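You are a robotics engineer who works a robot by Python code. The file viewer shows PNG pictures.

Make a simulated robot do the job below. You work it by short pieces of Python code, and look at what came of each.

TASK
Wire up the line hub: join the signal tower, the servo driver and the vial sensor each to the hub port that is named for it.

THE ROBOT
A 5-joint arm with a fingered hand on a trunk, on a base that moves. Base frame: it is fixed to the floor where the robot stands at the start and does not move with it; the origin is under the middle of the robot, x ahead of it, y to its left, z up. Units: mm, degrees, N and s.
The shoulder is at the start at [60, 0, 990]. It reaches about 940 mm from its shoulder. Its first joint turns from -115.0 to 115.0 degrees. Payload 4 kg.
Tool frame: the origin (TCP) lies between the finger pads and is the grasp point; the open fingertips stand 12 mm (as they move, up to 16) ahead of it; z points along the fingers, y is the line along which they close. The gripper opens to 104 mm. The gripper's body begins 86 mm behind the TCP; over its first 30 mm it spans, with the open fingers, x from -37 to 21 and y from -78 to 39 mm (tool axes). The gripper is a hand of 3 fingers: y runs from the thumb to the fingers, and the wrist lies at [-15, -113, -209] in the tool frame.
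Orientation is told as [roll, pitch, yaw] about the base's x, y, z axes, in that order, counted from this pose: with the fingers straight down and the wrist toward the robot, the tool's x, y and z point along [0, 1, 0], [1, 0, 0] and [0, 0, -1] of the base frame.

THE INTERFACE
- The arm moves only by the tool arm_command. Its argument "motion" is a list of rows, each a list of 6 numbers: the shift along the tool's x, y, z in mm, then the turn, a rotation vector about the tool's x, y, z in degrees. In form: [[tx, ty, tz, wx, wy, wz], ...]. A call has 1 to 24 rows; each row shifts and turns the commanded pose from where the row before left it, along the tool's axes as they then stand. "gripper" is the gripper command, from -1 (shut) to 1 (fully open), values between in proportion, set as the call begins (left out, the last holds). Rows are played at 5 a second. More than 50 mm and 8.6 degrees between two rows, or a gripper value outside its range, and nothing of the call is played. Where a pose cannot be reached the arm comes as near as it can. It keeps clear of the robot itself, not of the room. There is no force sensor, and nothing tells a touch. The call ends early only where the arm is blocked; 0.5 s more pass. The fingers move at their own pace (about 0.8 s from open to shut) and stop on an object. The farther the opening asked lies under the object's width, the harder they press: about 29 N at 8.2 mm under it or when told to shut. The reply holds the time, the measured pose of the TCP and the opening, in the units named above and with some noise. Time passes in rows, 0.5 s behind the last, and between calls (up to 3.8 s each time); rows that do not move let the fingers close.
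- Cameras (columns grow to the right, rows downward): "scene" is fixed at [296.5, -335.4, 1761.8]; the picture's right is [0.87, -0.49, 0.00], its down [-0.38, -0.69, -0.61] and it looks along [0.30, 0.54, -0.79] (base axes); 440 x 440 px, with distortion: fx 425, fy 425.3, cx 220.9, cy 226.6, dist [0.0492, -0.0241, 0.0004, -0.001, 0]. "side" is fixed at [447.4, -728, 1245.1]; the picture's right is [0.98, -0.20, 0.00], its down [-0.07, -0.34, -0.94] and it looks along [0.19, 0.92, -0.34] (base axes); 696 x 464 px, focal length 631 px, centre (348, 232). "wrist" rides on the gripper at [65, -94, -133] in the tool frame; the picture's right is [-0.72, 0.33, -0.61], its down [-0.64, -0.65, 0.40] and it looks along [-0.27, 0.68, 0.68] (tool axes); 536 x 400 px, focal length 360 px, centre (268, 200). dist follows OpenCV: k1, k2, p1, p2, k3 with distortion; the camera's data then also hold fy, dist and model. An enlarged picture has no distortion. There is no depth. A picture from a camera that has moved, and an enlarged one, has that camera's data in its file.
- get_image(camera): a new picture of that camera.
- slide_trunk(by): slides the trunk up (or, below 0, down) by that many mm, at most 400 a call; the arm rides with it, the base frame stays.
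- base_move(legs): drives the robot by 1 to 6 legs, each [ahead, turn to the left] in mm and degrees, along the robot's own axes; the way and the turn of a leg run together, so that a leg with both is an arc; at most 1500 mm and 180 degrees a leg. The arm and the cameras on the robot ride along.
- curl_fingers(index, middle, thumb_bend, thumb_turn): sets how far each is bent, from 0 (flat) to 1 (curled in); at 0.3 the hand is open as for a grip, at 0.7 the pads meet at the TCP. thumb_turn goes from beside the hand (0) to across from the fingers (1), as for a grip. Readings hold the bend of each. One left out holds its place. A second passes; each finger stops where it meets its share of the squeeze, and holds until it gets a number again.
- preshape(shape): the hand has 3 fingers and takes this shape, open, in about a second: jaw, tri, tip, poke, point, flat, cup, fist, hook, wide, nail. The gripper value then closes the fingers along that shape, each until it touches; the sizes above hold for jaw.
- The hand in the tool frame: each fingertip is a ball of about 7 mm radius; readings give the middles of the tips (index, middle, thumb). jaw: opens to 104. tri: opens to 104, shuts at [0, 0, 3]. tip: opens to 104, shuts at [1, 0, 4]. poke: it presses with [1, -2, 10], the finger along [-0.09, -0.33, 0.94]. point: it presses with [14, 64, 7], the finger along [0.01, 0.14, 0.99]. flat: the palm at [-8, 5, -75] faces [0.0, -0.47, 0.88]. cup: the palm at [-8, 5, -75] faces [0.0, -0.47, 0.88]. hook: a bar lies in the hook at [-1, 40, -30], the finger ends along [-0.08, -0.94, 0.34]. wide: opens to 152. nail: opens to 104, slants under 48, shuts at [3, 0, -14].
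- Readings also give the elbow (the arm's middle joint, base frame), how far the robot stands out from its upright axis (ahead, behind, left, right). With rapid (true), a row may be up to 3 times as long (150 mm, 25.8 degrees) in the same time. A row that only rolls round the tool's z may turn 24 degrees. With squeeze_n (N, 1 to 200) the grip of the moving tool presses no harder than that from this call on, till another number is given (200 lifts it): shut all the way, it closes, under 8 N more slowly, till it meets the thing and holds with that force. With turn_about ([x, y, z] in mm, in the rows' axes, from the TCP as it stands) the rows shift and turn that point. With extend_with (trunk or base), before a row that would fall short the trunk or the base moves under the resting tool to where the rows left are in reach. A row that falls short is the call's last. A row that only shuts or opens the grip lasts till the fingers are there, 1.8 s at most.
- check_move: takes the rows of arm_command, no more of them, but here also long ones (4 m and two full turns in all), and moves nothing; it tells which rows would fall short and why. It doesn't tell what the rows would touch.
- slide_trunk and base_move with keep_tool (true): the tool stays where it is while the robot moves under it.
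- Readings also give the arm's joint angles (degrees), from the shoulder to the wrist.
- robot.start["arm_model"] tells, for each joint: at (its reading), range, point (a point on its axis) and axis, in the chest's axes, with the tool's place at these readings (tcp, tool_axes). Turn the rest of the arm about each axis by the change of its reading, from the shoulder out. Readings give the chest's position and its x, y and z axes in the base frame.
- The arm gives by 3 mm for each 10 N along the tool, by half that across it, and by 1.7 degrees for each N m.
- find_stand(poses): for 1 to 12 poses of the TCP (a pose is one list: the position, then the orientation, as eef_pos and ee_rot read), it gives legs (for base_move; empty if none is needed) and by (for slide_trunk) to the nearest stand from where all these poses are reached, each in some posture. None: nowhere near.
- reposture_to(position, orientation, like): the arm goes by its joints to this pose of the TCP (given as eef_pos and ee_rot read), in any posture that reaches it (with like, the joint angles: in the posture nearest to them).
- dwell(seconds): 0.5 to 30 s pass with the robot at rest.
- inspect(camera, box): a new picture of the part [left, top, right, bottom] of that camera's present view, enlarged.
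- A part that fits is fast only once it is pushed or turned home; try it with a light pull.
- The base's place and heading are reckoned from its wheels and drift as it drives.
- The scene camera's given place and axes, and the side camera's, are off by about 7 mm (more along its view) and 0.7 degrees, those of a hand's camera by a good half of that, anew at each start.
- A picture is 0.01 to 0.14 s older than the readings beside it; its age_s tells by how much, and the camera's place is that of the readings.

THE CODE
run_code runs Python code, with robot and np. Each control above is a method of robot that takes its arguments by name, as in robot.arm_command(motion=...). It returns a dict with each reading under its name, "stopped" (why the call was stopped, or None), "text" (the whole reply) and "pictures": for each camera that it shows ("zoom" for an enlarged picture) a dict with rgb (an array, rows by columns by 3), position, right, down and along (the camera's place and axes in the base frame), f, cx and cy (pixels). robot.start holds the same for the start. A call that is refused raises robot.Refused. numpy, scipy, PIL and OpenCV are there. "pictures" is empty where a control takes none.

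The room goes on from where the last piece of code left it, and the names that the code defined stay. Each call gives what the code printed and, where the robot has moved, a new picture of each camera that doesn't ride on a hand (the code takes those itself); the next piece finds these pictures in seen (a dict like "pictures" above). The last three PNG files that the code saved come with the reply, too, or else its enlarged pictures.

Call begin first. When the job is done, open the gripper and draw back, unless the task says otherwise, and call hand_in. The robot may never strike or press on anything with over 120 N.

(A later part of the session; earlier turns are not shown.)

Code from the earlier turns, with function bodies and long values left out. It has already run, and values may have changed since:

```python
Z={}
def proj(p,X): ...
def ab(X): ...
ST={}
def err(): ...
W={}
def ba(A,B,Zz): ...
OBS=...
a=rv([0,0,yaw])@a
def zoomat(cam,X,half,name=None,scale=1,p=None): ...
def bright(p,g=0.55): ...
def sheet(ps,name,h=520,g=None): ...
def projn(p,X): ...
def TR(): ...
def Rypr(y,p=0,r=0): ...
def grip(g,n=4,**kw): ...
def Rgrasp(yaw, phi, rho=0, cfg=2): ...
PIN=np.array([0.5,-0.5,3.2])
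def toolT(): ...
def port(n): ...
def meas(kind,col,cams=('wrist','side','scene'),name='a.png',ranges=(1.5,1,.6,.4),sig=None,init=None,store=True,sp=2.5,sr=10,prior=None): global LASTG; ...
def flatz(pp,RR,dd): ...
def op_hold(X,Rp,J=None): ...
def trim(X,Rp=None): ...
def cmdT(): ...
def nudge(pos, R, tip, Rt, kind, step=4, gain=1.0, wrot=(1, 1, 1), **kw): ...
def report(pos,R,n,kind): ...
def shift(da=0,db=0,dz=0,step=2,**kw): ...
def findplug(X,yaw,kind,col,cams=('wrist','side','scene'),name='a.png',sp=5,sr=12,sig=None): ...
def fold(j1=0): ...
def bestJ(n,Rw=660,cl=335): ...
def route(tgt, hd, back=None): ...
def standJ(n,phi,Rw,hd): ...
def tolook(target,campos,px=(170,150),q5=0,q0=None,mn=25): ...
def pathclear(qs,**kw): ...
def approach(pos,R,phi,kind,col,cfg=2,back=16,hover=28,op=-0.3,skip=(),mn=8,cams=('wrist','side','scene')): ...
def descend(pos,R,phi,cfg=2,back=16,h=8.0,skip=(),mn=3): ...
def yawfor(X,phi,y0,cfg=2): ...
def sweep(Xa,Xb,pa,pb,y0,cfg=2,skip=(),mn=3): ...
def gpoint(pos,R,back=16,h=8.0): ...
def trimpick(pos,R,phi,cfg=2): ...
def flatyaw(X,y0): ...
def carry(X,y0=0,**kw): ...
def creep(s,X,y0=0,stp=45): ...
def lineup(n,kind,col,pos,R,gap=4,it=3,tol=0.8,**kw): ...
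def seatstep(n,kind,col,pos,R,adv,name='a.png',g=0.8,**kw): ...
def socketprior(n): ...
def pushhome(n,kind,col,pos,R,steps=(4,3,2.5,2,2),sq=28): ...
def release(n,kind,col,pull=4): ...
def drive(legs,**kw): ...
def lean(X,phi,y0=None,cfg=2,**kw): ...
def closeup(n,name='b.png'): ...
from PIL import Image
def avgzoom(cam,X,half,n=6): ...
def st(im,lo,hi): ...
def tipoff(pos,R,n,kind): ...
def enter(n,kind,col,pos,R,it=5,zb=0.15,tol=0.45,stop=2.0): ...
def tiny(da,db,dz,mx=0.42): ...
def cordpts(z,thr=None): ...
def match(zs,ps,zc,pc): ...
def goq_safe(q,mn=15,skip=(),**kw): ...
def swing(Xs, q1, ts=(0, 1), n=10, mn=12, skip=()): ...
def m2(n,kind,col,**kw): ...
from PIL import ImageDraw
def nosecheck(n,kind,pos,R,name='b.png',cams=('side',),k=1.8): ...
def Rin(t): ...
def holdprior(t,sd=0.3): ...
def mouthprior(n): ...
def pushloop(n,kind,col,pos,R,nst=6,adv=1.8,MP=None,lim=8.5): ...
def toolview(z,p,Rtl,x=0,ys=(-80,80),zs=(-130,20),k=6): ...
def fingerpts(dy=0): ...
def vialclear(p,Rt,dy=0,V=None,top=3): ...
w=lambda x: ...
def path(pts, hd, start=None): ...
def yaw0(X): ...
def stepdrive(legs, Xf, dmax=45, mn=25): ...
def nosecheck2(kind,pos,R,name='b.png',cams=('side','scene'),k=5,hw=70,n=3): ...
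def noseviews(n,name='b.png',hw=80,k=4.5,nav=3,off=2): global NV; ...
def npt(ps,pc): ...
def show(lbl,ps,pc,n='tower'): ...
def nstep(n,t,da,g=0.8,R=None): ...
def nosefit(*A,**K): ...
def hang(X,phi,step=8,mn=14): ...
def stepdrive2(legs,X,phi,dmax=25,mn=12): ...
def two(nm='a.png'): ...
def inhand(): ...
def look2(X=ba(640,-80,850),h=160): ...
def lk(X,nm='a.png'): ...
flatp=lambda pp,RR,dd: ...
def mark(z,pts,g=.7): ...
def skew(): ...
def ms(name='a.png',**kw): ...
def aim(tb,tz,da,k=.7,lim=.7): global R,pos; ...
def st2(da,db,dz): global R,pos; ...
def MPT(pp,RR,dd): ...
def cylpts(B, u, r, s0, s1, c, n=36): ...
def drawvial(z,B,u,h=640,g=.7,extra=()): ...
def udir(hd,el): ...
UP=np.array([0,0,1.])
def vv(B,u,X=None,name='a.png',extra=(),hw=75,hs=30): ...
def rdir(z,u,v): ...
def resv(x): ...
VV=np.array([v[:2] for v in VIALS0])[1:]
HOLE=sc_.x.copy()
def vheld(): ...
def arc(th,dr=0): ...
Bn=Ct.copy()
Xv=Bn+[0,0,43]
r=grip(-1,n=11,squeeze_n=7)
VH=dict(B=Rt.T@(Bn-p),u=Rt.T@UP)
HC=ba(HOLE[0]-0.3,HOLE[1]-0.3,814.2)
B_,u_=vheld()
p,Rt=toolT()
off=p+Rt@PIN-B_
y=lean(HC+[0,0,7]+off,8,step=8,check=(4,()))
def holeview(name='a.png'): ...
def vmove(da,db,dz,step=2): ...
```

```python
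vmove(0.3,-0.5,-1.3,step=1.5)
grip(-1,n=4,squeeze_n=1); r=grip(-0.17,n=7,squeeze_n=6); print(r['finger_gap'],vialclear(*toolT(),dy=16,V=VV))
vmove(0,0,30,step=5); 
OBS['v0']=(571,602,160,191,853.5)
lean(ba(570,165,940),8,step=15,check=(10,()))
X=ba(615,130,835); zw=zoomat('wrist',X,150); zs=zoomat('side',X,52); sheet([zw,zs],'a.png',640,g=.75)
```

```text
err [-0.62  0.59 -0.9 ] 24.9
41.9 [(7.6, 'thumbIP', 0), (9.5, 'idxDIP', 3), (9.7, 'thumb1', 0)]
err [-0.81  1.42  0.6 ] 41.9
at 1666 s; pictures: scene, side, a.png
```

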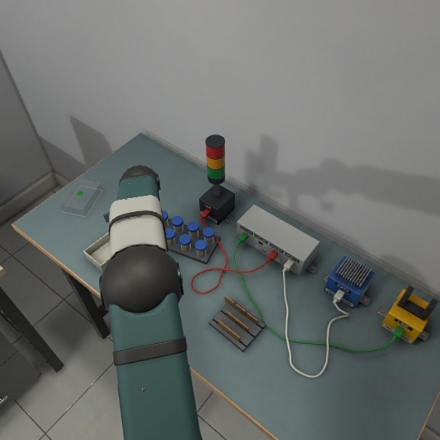

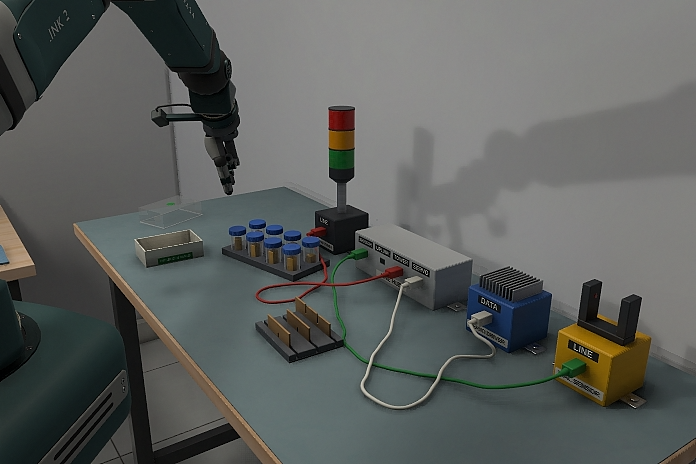

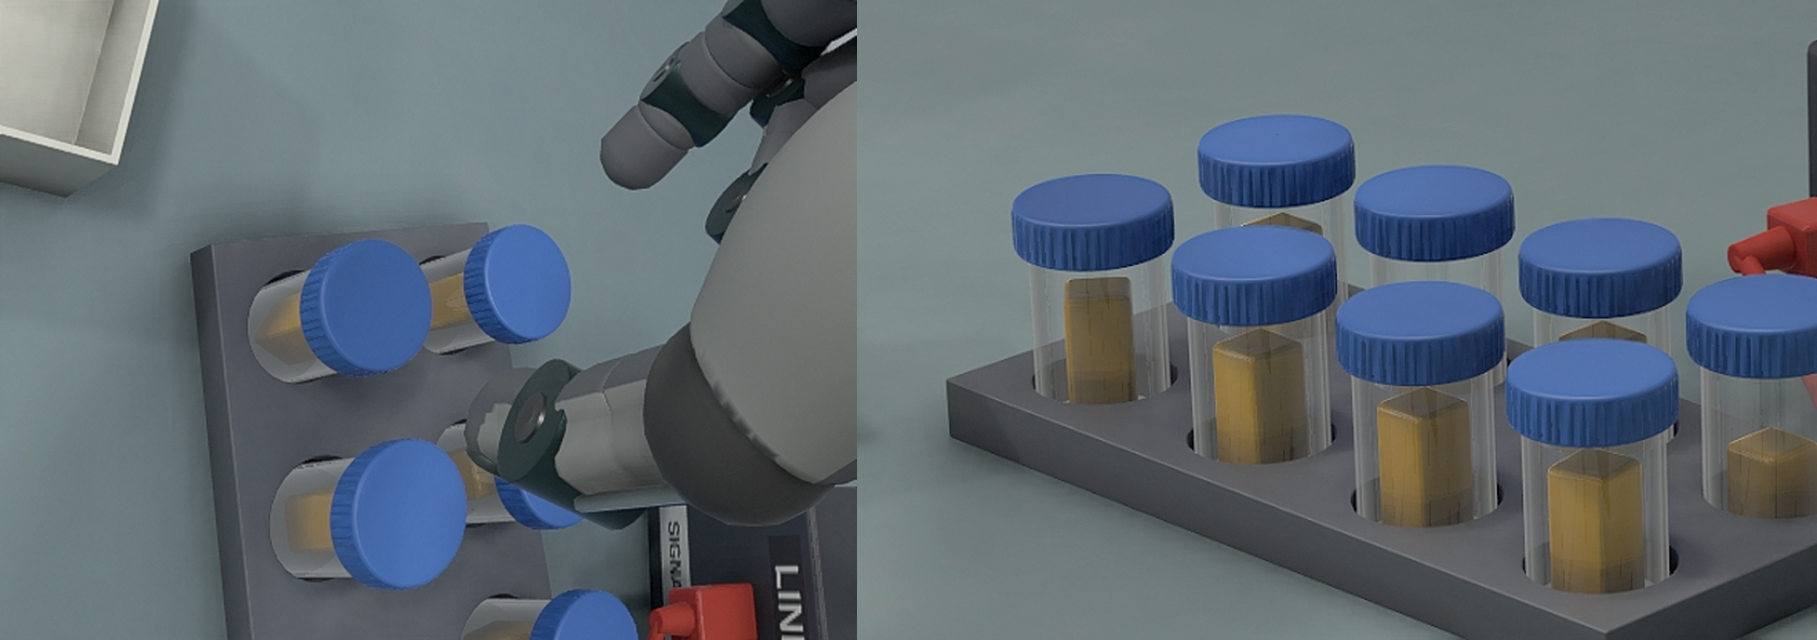

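```python
found=[]
def scan(o,path,depth=0):
    if depth>3: return
    if isinstance(o,dict):
        if 'rgb' in o and 'position' in o and 'f' in o: found.append((path,o)); return
        for k,v in list(o.items())[:200]: scan(v,path+'[%r]'%(k,),depth+1)
    elif isinstance(o,(list,tuple)):
        for k,v in enumerate(o[:200]): scan(v,path+'[%d]'%k,depth+1)
for k,v in list(globals().items()):
    if not k.startswith('_') and k!='found': scan(v,k)
scan(robot.start,'start')
X0v=ba(585,175,825); cand=[]
for pth,o in found:
    try:
        d=X0v-np.array(o['position'])
        if d@np.array(o['along'])<=0: continue
        u,v=proj(o,X0v); Hh,Ww=o['rgb'].shape[:2]
        if 5<u<Ww-5 and 5<v<Hh-5: cand.append((pth,o)); print(pth,'px/mm %.2f'%(o['f']/np.linalg.norm(d)),ab(np.array(o['position'])))
    except Exception as e: pass
```

```text
seen['scene'] px/mm 0.36 [ 144.13 -423.83 1761.8 ]
seen['side'] px/mm 0.53 [ 131.83 -844.34 1245.1 ]
Z['s1'] px/mm 1.04 [ 144.13 -423.83 1761.8 ]
Z['d3'] px/mm 1.94 [ 131.86 -844.25 1245.1 ]
D px/mm 0.53 [ 131.86 -844.25 1245.1 ]
W['c'] px/mm 0.43 [ 268.04  322.12 1586.  ]
W['w1'] px/mm 1.50 [ 433.17  191.65 1010.66]
z px/mm 0.98 [ 147.02 -421.28 1757.28]
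FIX['side'] px/mm 0.53 [ 126.16 -848.63 1246.15]
FIX['scene'] px/mm 0.36 [ 147.02 -421.28 1757.28]
zs px/mm 3.52 [ 126.12 -848.72 1246.15]
ps px/mm 0.53 [ 131.83 -844.34 1245.1 ]
s1 px/mm 1.05 [ 147.02 -421.28 1757.28]
d3 px/mm 1.93 [ 126.16 -848.63 1246.15]
z2 px/mm 1.53 [ 126.12 -848.72 1246.15]
zc px/mm 3.57 [ 147.02 -421.28 1757.28]
pc px/mm 0.36 [ 144.13 -423.83 1761.8 ]
z1s px/mm 0.98 [ 147.02 -421.28 1757.28]
z2s px/mm 0.98 [ 147.02 -421.28 1757.28]
zw px/mm 2.27 [ 449.47  120.96 1067.36]
sil[0][0] px/mm 6.23 [466.46 130.7  987.52]
sil[1][0] px/mm 6.23 [466.46 130.7  987.52]
sil[2][0] px/mm 6.23 [466.46 130.7  987.52]
sil[3][0] px/mm 6.23 [466.46 130.7  987.52]
sil[4][0] px/mm 6.11 [ 126.12 -848.72 1246.15]
sil[5][0] px/mm 6.11 [ 126.12 -848.72 1246.15]
sil[6][0] px/mm 6.11 [ 126.12 -848.72 1246.15]
sil[7][0] px/mm 6.11 [ 126.12 -848.72 1246.15]
bot[0][0] px/mm 6.23 [466.46 130.7  987.52]
bot[1][0] px/mm 6.23 [466.46 130.7  987.52]
bot[2][0] px/mm 6.11 [ 126.12 -848.72 1246.15]
capt[0][0] px/mm 6.23 [466.46 130.7  987.52]
start['pictures']['scene'] px/mm 0.36 [ 144.13 -423.83 1761.8 ]
start['pictures']['side'] px/mm 0.53 [ 131.86 -844.25 1245.1 ]
at 1666 s; pictures: none, as the robot has not moved
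```

```python
def crop(o,X,mm=32,out=380,g=.7):
    u,v=proj(o,X); s_=o['f']/np.linalg.norm(X-np.array(o['position'])); h=mm*s_
    im=Image.fromarray(np.asarray(bright(o,g)['rgb'])).transform((out,out),Image.EXTENT,(u-h,v-h,u+h,v+h),Image.BICUBIC); return np.asarray(im)
now_s=zoomat('side',X0v,120)
row=[crop(o,X0v) for o in (Z['d3'],W['w1'],Z['s1'],now_s)]
Image.fromarray(np.hstack(row)).save('a.png')
```

```text
at 1666 s; pictures: a.png
```

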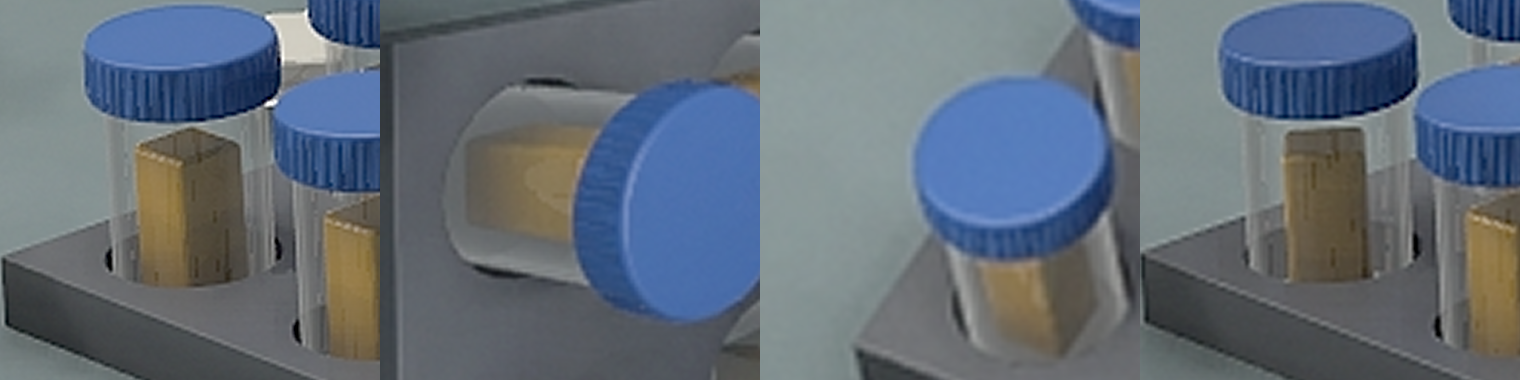

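```python
Cv=ba(585.9,176.0,847.0)
VV2=VV+[1.5,1.5]
for ph in (-3,0,2,8,14,19,24):
    y=yawfor(Cv,ph,-29); Rg=Rgrasp(y,ph); print(ph,'%.1f'%y,vialclear(Cv-Rg@PIN,Rg,dy=15,V=VV2,top=2),vialclear(Cv-Rg@PIN,Rg,dy=9,V=VV2,top=1))
r=grip(-0.21,n=6,squeeze_n=6); print(r['finger_gap'],ST['tips'])
y=lean(Cv+[0,0,22],19,step=12,check=(3,())); print(y)
Bv=Cv.copy(); Bv[2]=804; zw,zs=vv(Bv,UP,hs=30,X=Cv-[0,0,8])
```

```text
-3 -45.3 [(0.0, 'idxDIP', 3), (3.5, 'idx2', 3)] [(1.8, 'idxDIP', 3)]
0 -41.1 [(2.7, 'idxDIP', 3), (6.1, 'idx1', 3)] [(3.9, 'idxDIP', 3)]
2 -38.3 [(4.7, 'idxDIP', 3), (7.7, 'idx1', 3)] [(5.6, 'idxDIP', 3)]
8 -29.9 [(9.9, 'thumbIP', 0), (10.4, 'thumb1', 0)] [(10.5, 'thumbIP', 0)]
14 -22.1 [(6.8, 'thumb1', 0), (8.7, 'thumbIP', 0)] [(9.5, 'thumb1', 0)]
19 -16.2 [(4.4, 'thumb1', 0), (8.5, 'thumbIP', 0)] [(7.8, 'thumb1', 0)]
24 -10.8 [(2.3, 'thumb1', 0), (8.8, 'thumb2', 0)] [(6.4, 'thumb1', 0)]
41.2 [[  0.2  28.4   4.3]
 [ -9.1  -3.7 -46.5]
 [ -0.3 -28.9   2.6]]
-16.15647821947442
at 1669 s; pictures: scene, side, a.png
```

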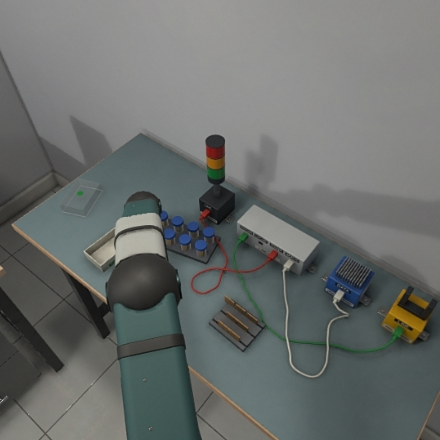

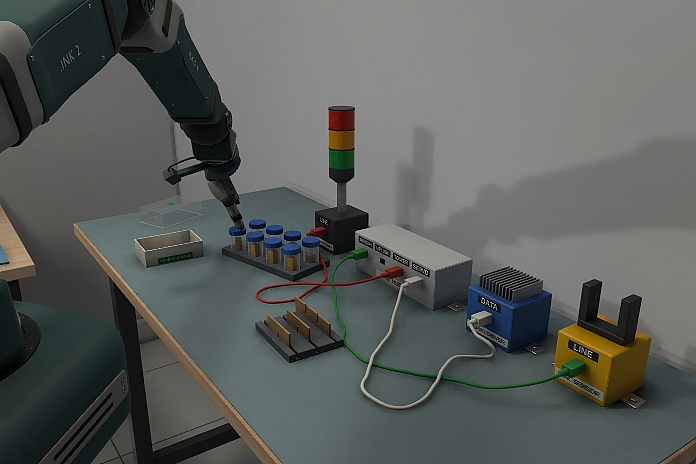

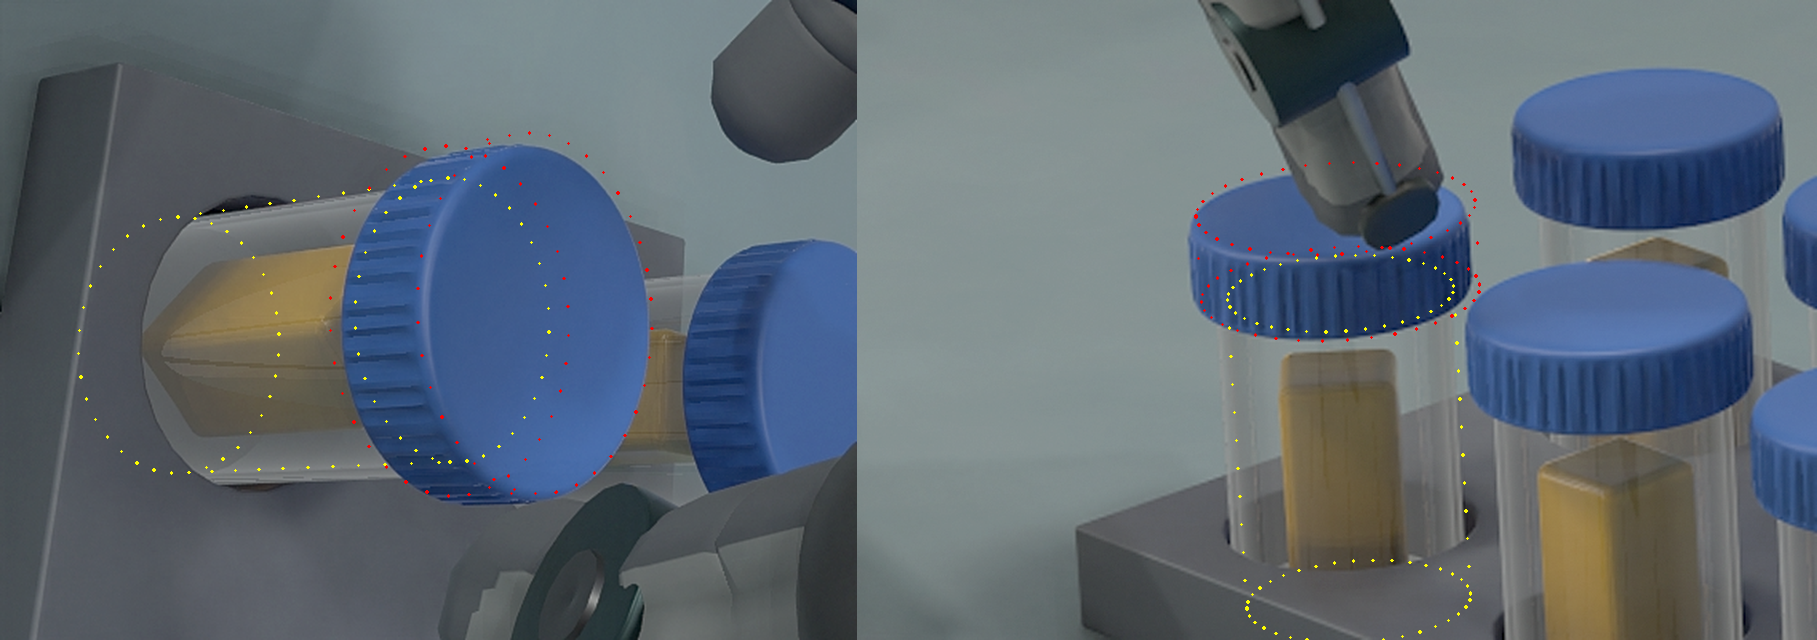

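```python
Cv=ba(585.5,175.4,847.3); SK=('v0','rackall')
def stroke():
    lean(Cv,17,step=5,astep=3,check=(-2,SK))
    r=grip(-1,n=9,squeeze_n=2.5); g1=r['finger_gap']
    lean(Cv-[0,0,0.7],3,step=2,astep=2,check=(-2,SK),bl=0)
    z_=zoomat('side',Cv-[0,0,15],30)
    grip(-1,n=3,squeeze_n=1); r=grip(-0.23,n=7,squeeze_n=5); print(g1,r['finger_gap'],TR().T@err()[0])
    return z_
z_=stroke()
lean(Cv+[0,0,25],10,step=6,astep=3,check=(-2,SK))
sheet([z_,zoomat('side',Cv-[0,0,15],30),zoomat('wrist',Cv-[0,0,15],80)],'a.png',460,g=.7)
```

```text
28.3 38.7 [0.25 0.33 0.2 ]
at 1681 s; pictures: scene, side, a.png
```

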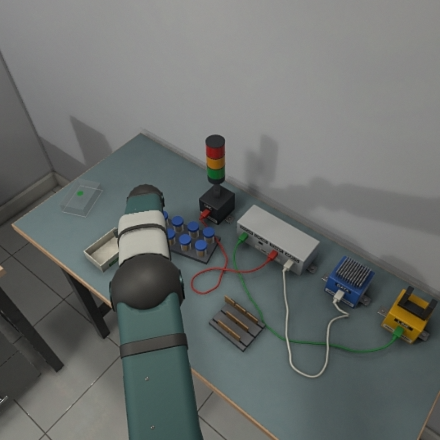

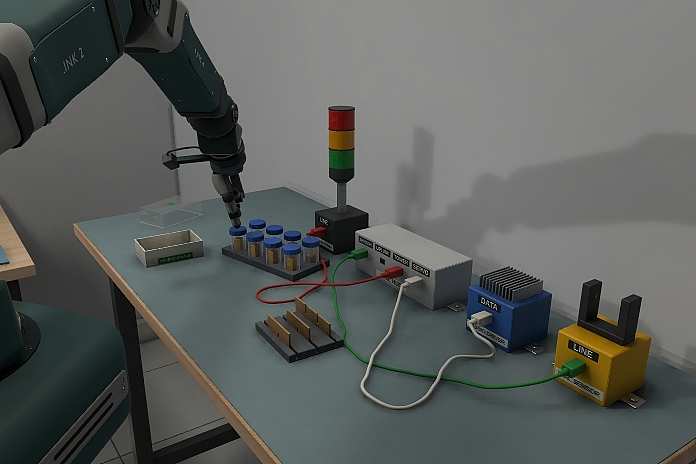

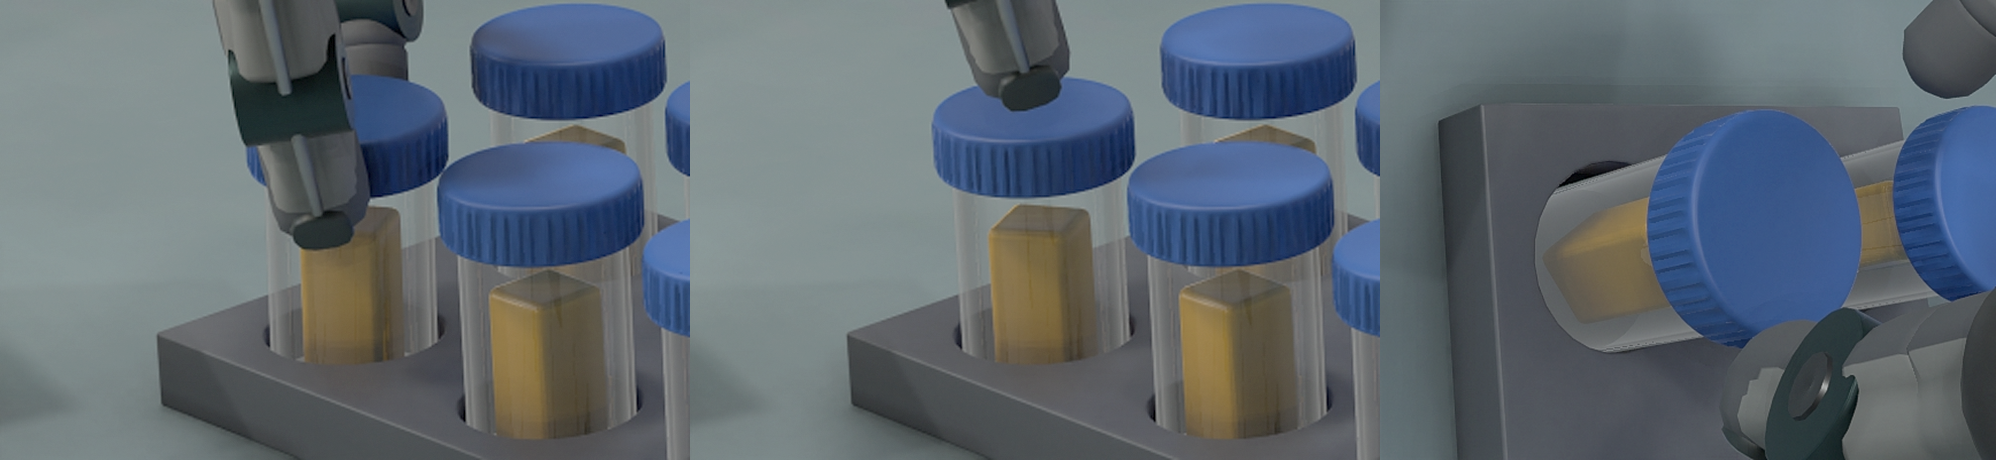

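```python
z_=stroke()
lean(Cv+[0,0,28],8,step=6,astep=3,check=(-2,SK))
lean(Cv+ba(-15,-10,90),8,step=15,check=(5,()))
now_s=zoomat('side',X0v,120)
Image.fromarray(np.hstack([crop(Z['d3'],X0v,out=500),crop(now_s,X0v,out=500),crop(zoomat('side',X0v,30),X0v,out=500)])).save('a.png')
```

```text
29.1 39.7 [ 0.4  0.7 -0.4]
at 1693 s; pictures: scene, side, a.png
```

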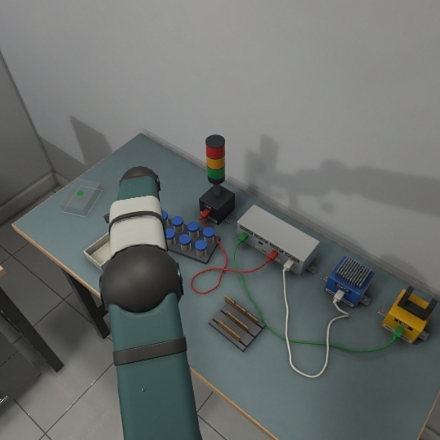

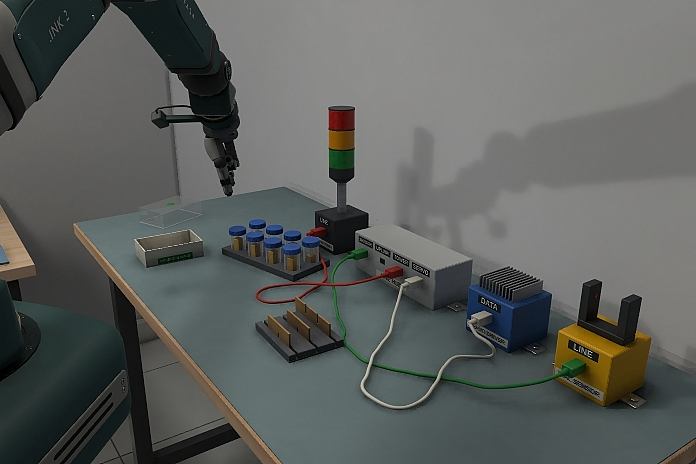

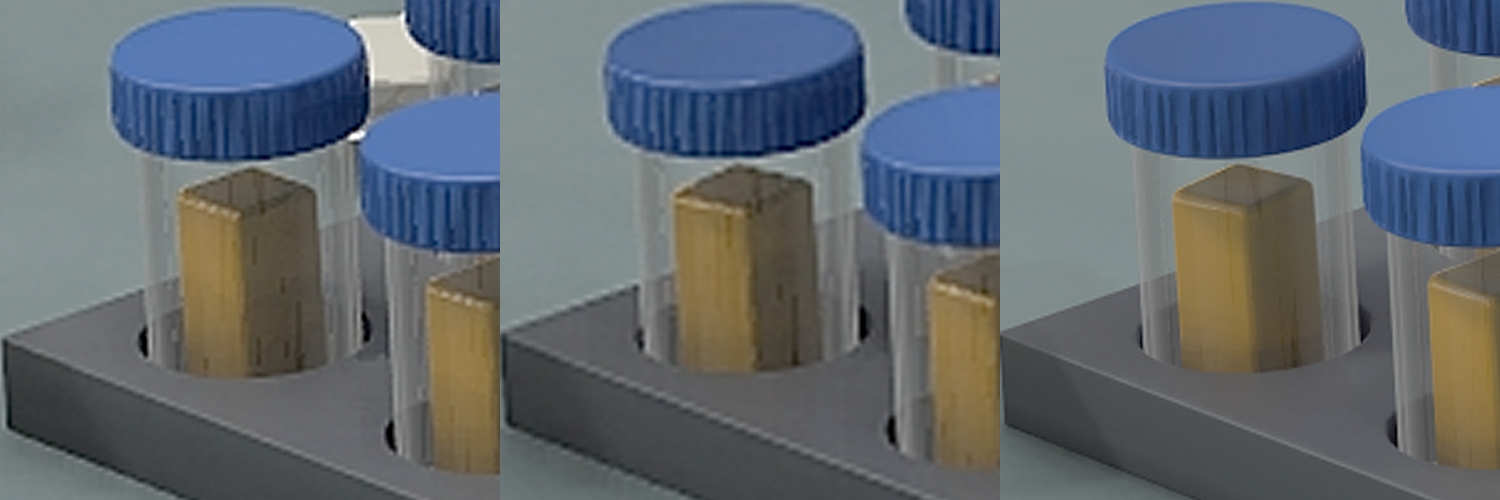

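```python
lean(ba(520,110,1020),8,step=25,check=(20,()))
r=grip(1,n=6,squeeze_n=200); print(r['finger_gap'])
fold(75)
print({k:(v['rgb'].shape,round(v['f'])) for k,v in Z.items() if isinstance(v,dict) and 'rgb' in v})
def cropw(o,X,mw,mh,k=4,g=.7):
    u,v=proj(o,X); s_=o['f']/np.linalg.norm(X-np.array(o['position']))
    return np.asarray(Image.fromarray(np.asarray(bright(o,g)['rgb'])).transform((int(2*mw*k),int(2*mh*k)),Image.EXTENT,(u-mw*s_,v-mh*s_,u+mw*s_,v+mh*s_),Image.BICUBIC))
Xr=ba(625,110,830)
Image.fromarray(np.hstack([cropw(Z['d3'],Xr,105,55),cropw(zoomat('side',Xr,110),Xr,105,55)])).save('a.png')
s0=robot.start['pictures']; ps=robot.get_image(camera='side')['pictures']['side']; pc=robot.get_image(camera='scene')['pictures']['scene']
Image.fromarray(np.hstack([np.asarray(Image.fromarray(np.asarray(o['rgb'])).resize((880,880),Image.LANCZOS)) for o in (s0['scene'],pc)])).save('b.png')
Image.fromarray(np.vstack([np.asarray(Image.fromarray(np.asarray(o['rgb'])[90:440]).resize((1392,700),Image.LANCZOS)) for o in (s0['side'],ps)])).save('c.png')
```

```text
90.2
fold clear (174.6, 'tip0', 'v0')
{'s1': ((440, 440, 3), 1249), 's2': ((440, 440, 3), 994), 's3': ((440, 440, 3), 1250), 'd1': ((464, 696, 3), 2661), 'd2': ((464, 696, 3), 1722), 'd3': ((464, 696, 3), 2311)}
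at 1710 s; pictures: scene, side, a.png, b.png, c.png
```

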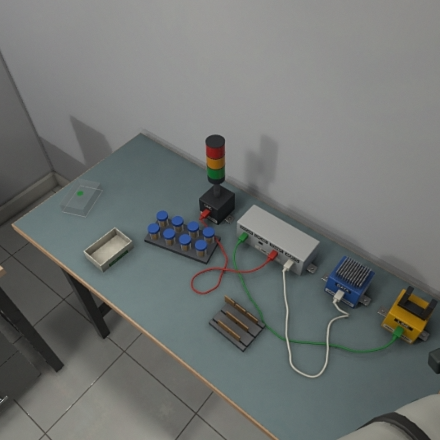

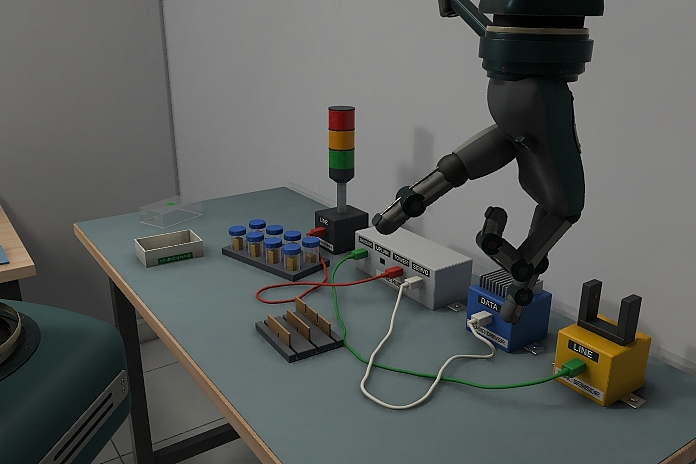

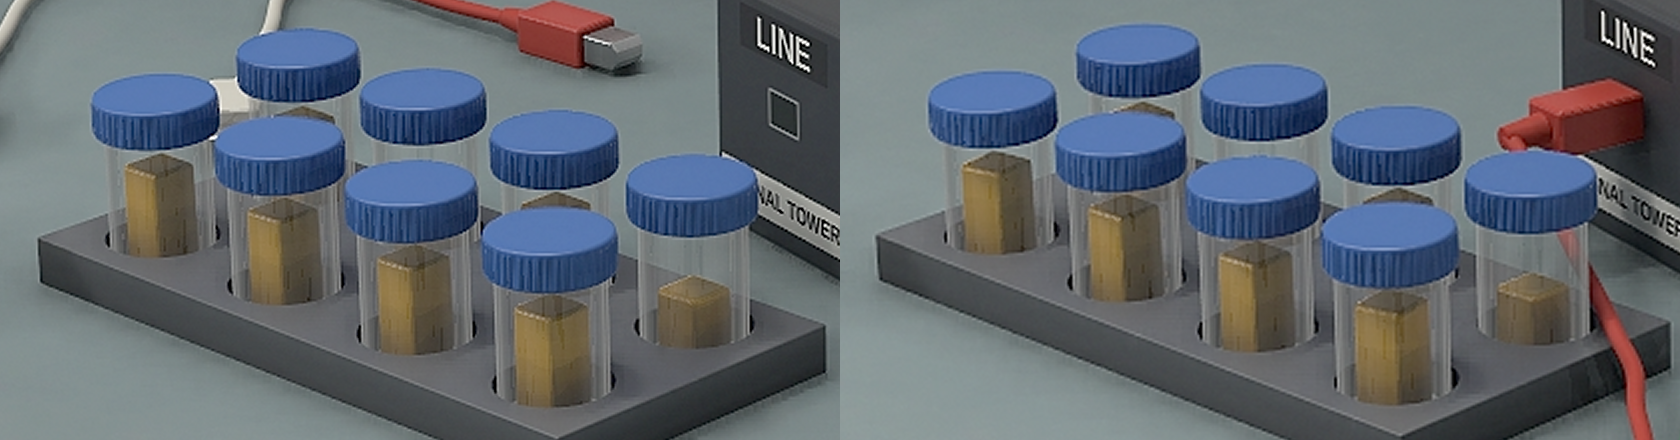

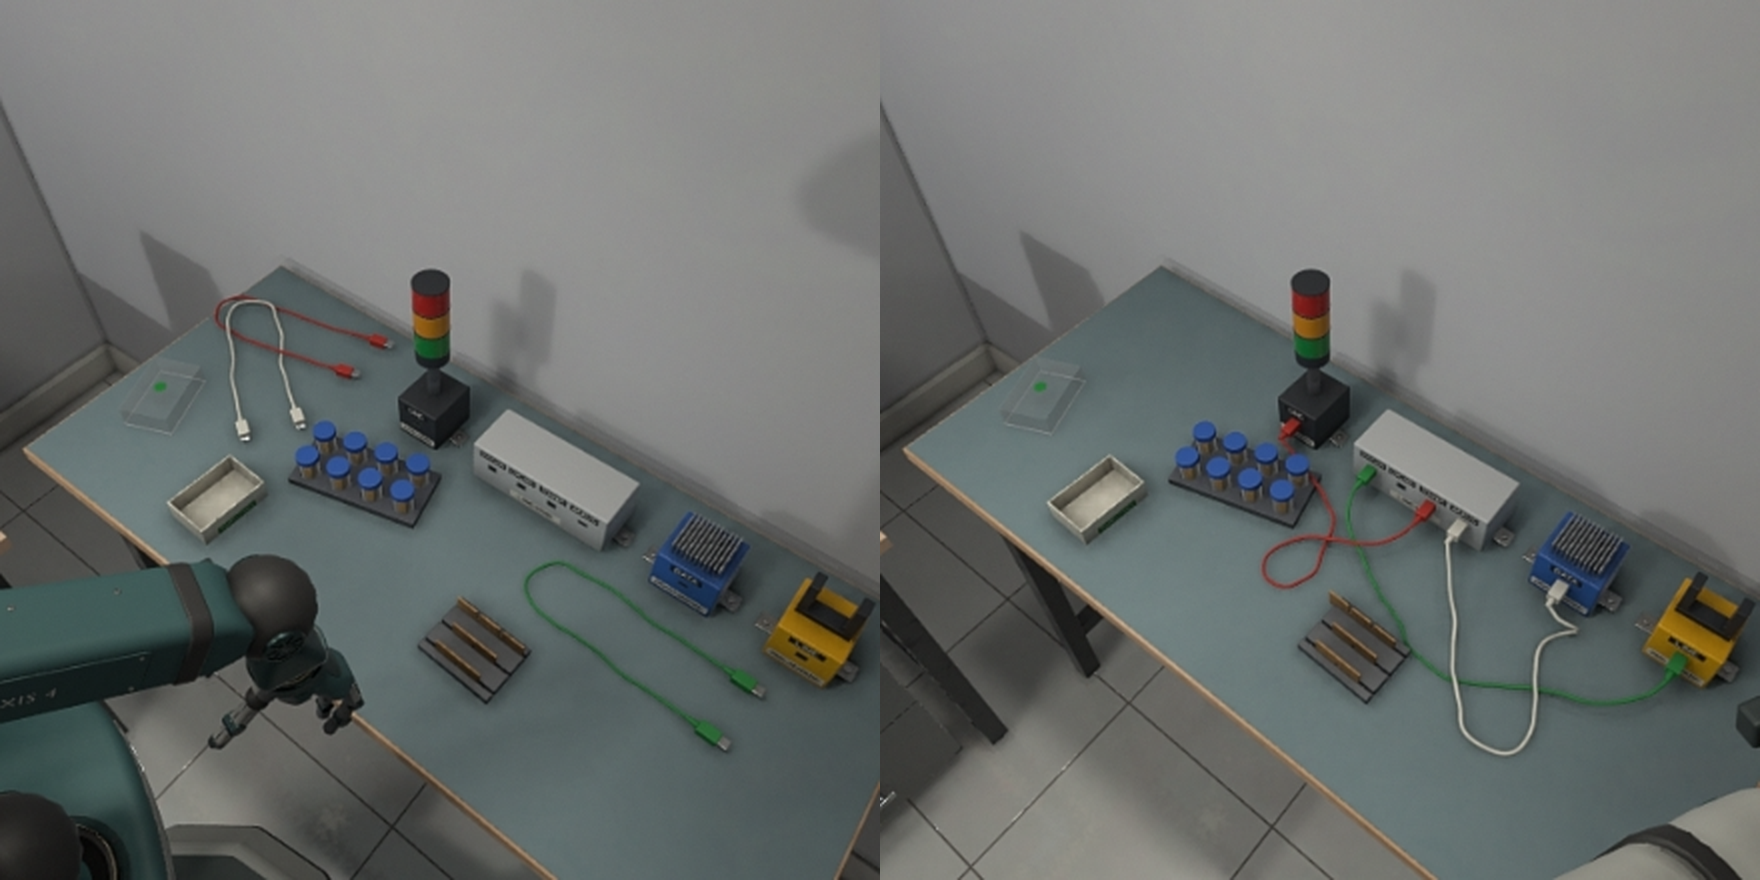

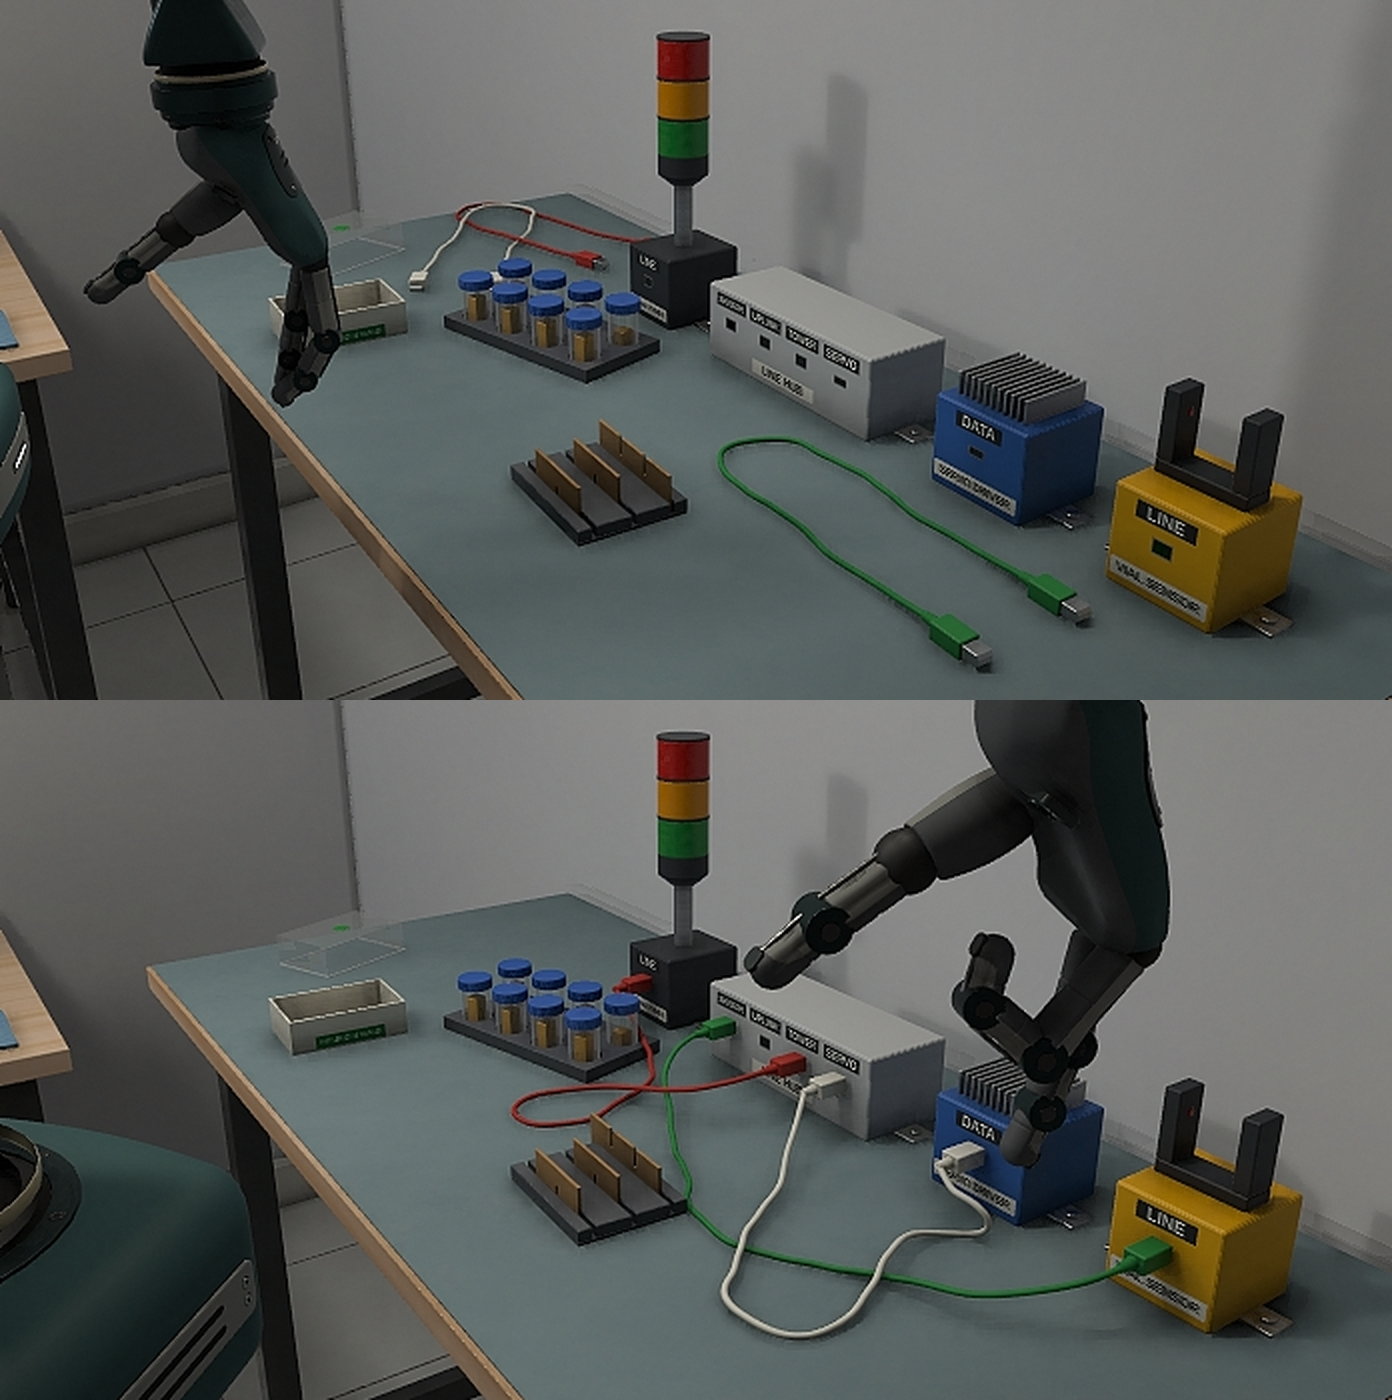

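```python
goq_safe([-15,-5,125,60,0.],step=45,astep=8); print(ab(toolT()[0]))
tiles=[]
for n,kind,col in (('tower','L','r'),('TOWER','L','r'),('servo','D','w'),('SERVO','D','w'),('sensor','L','g'),('SENSOR','L','g')):
    pos,R=meas(kind,col,cams=('side','scene'),sr=2,sp=1.5,init=(port(n),Rypr(0)),store=False,prior=socketprior(n)); print(n,end=''); report(pos,R,n,kind)
    tiles.append(np.asarray(Image.fromarray(np.asarray(bright(zoomat('side',port(n)-a*8+[0,0,6],24),.7)['rgb'])).resize((600,400),Image.LANCZOS)))
Image.fromarray(np.vstack([np.hstack(tiles[0::2]),np.hstack(tiles[1::2])])).save('b.png')
```

```text
clear (205.3, 'tip0', 'tray')
[ 232.05 -135.49 1095.8 ]
fit [728.4  101.9  841.15] ypr [ 0.66 -1.24 -0.86] n [108, 133] inl 0.91 sd [0.33 0.32 0.25 0.66 0.41 0.48] sh [0.06 0.13 0.01 0.05] {}
tower  tip-port (a,b,z) [13.4   0.18  0.31]  face gap -0.2 ypr [ 0.66 -1.24 -0.86]
fit [ 728.4  -127.18  841.13] ypr [-0.7  -0.2  -2.49] n [111, 155] inl 0.95 sd [0.34 0.31 0.26 0.59 0.35 0.33] sh [ 0.07 -0.    0.05  0.09] {}
TOWER  tip-port (a,b,z) [13.39 -0.03  0.04]  face gap -0.2 ypr [-0.7  -0.2  -2.49]
fit [ 728.62 -318.33  841.16] ypr [0.3  0.03 0.58] n [118, 107] inl 0.88 sd [0.37 0.3  0.26 0.8  0.38 0.28] sh [-0.07  0.03  0.24  0.11] {}
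servo  tip-port (a,b,z) [10.02  0.15  0.03]  face gap -0.4 ypr [0.3  0.03 0.58]
fit [ 728.5  -175.39  841.14] ypr [-0.05 -0.39 -1.15] n [116, 145] inl 0.93 sd [0.35 0.3  0.26 0.63 0.35 0.33] sh [-0.09  0.05  0.09 -0.02] {}
SERVO  tip-port (a,b,z) [9.9  0.   0.08]  face gap -0.3 ypr [-0.05 -0.39 -1.15]
fit [ 728.43 -468.27  841.16] ypr [-1.13 -0.29  0.65] n [123, 116] inl 0.87 sd [0.39 0.28 0.27 0.63 0.37 0.22] sh [0.09 0.11 0.15 0.09] {}
sensor  tip-port (a,b,z) [13.42 -0.01  0.09]  face gap -0.2 ypr [-1.13 -0.29  0.65]
fit [728.38 -31.32 841.07] ypr [ 1.31 -0.46 -0.45] n [109, 150] inl 0.96 sd [0.34 0.31 0.25 0.64 0.36 0.34] sh [ 0.18 -0.1  -0.17  0.08] {}
SENSOR  tip-port (a,b,z) [13.38  0.23  0.04]  face gap -0.2 ypr [ 1.31 -0.46 -0.45]
at 1732 s; pictures: scene, side, a.png, b.png
```

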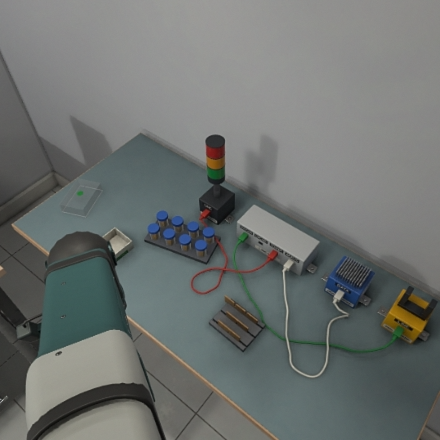

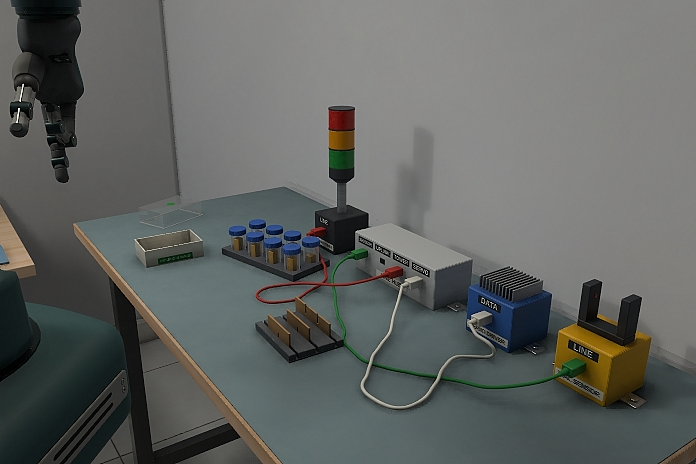

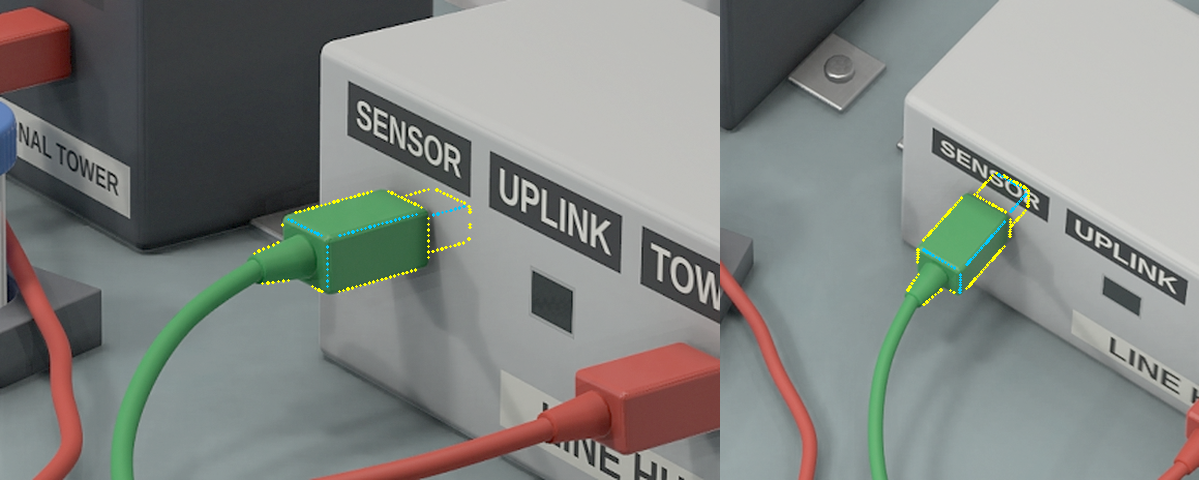

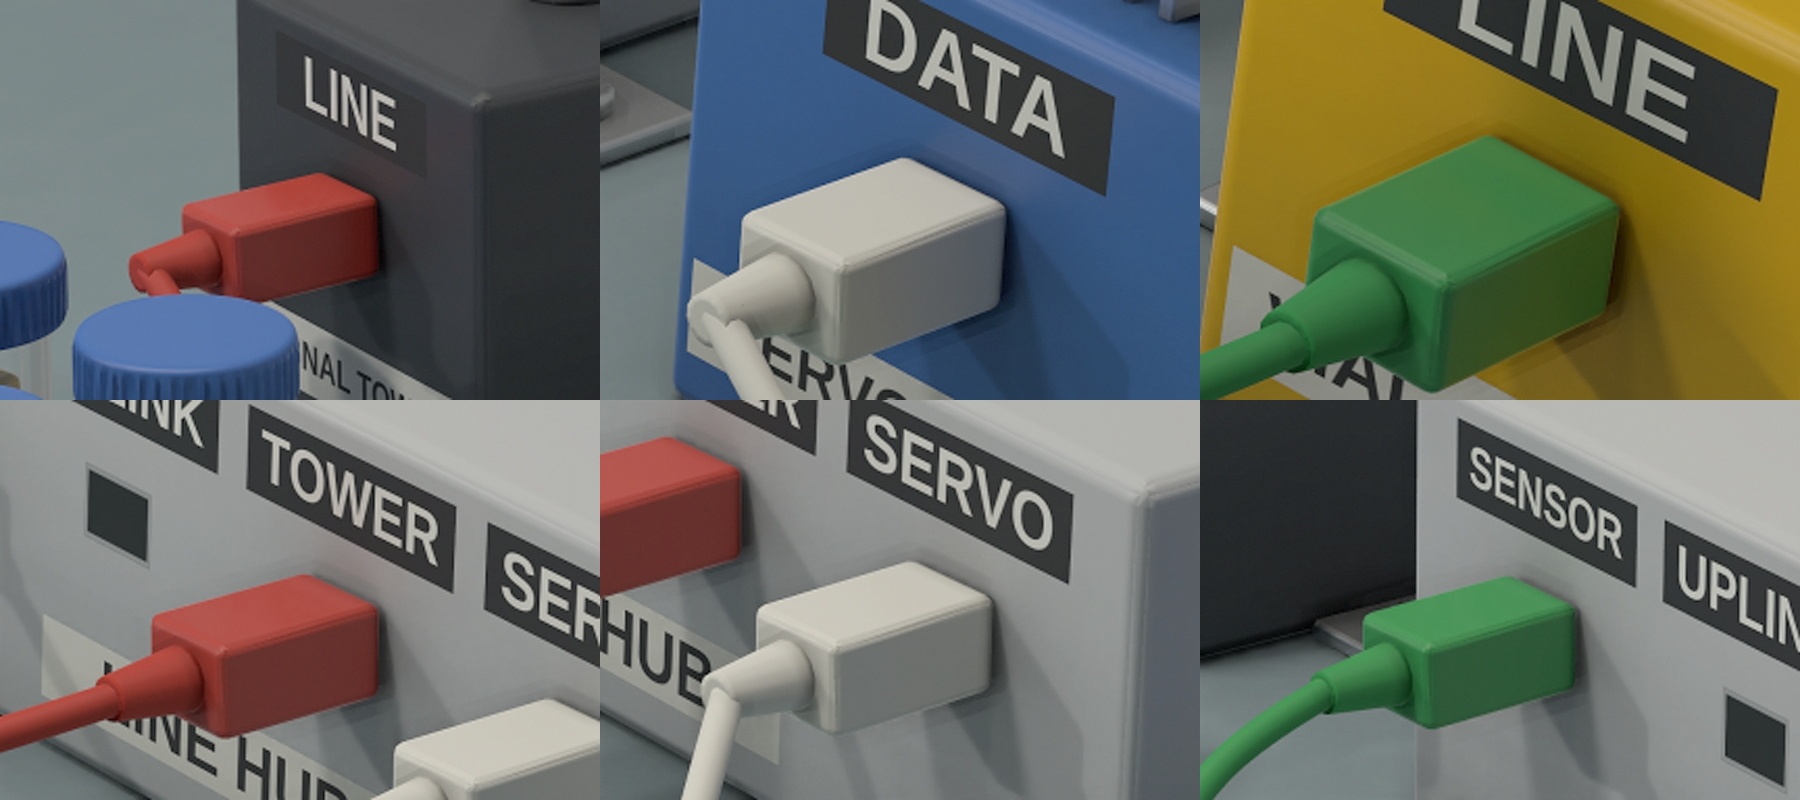

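Request:
hand_in()

```text
Handed in.
```

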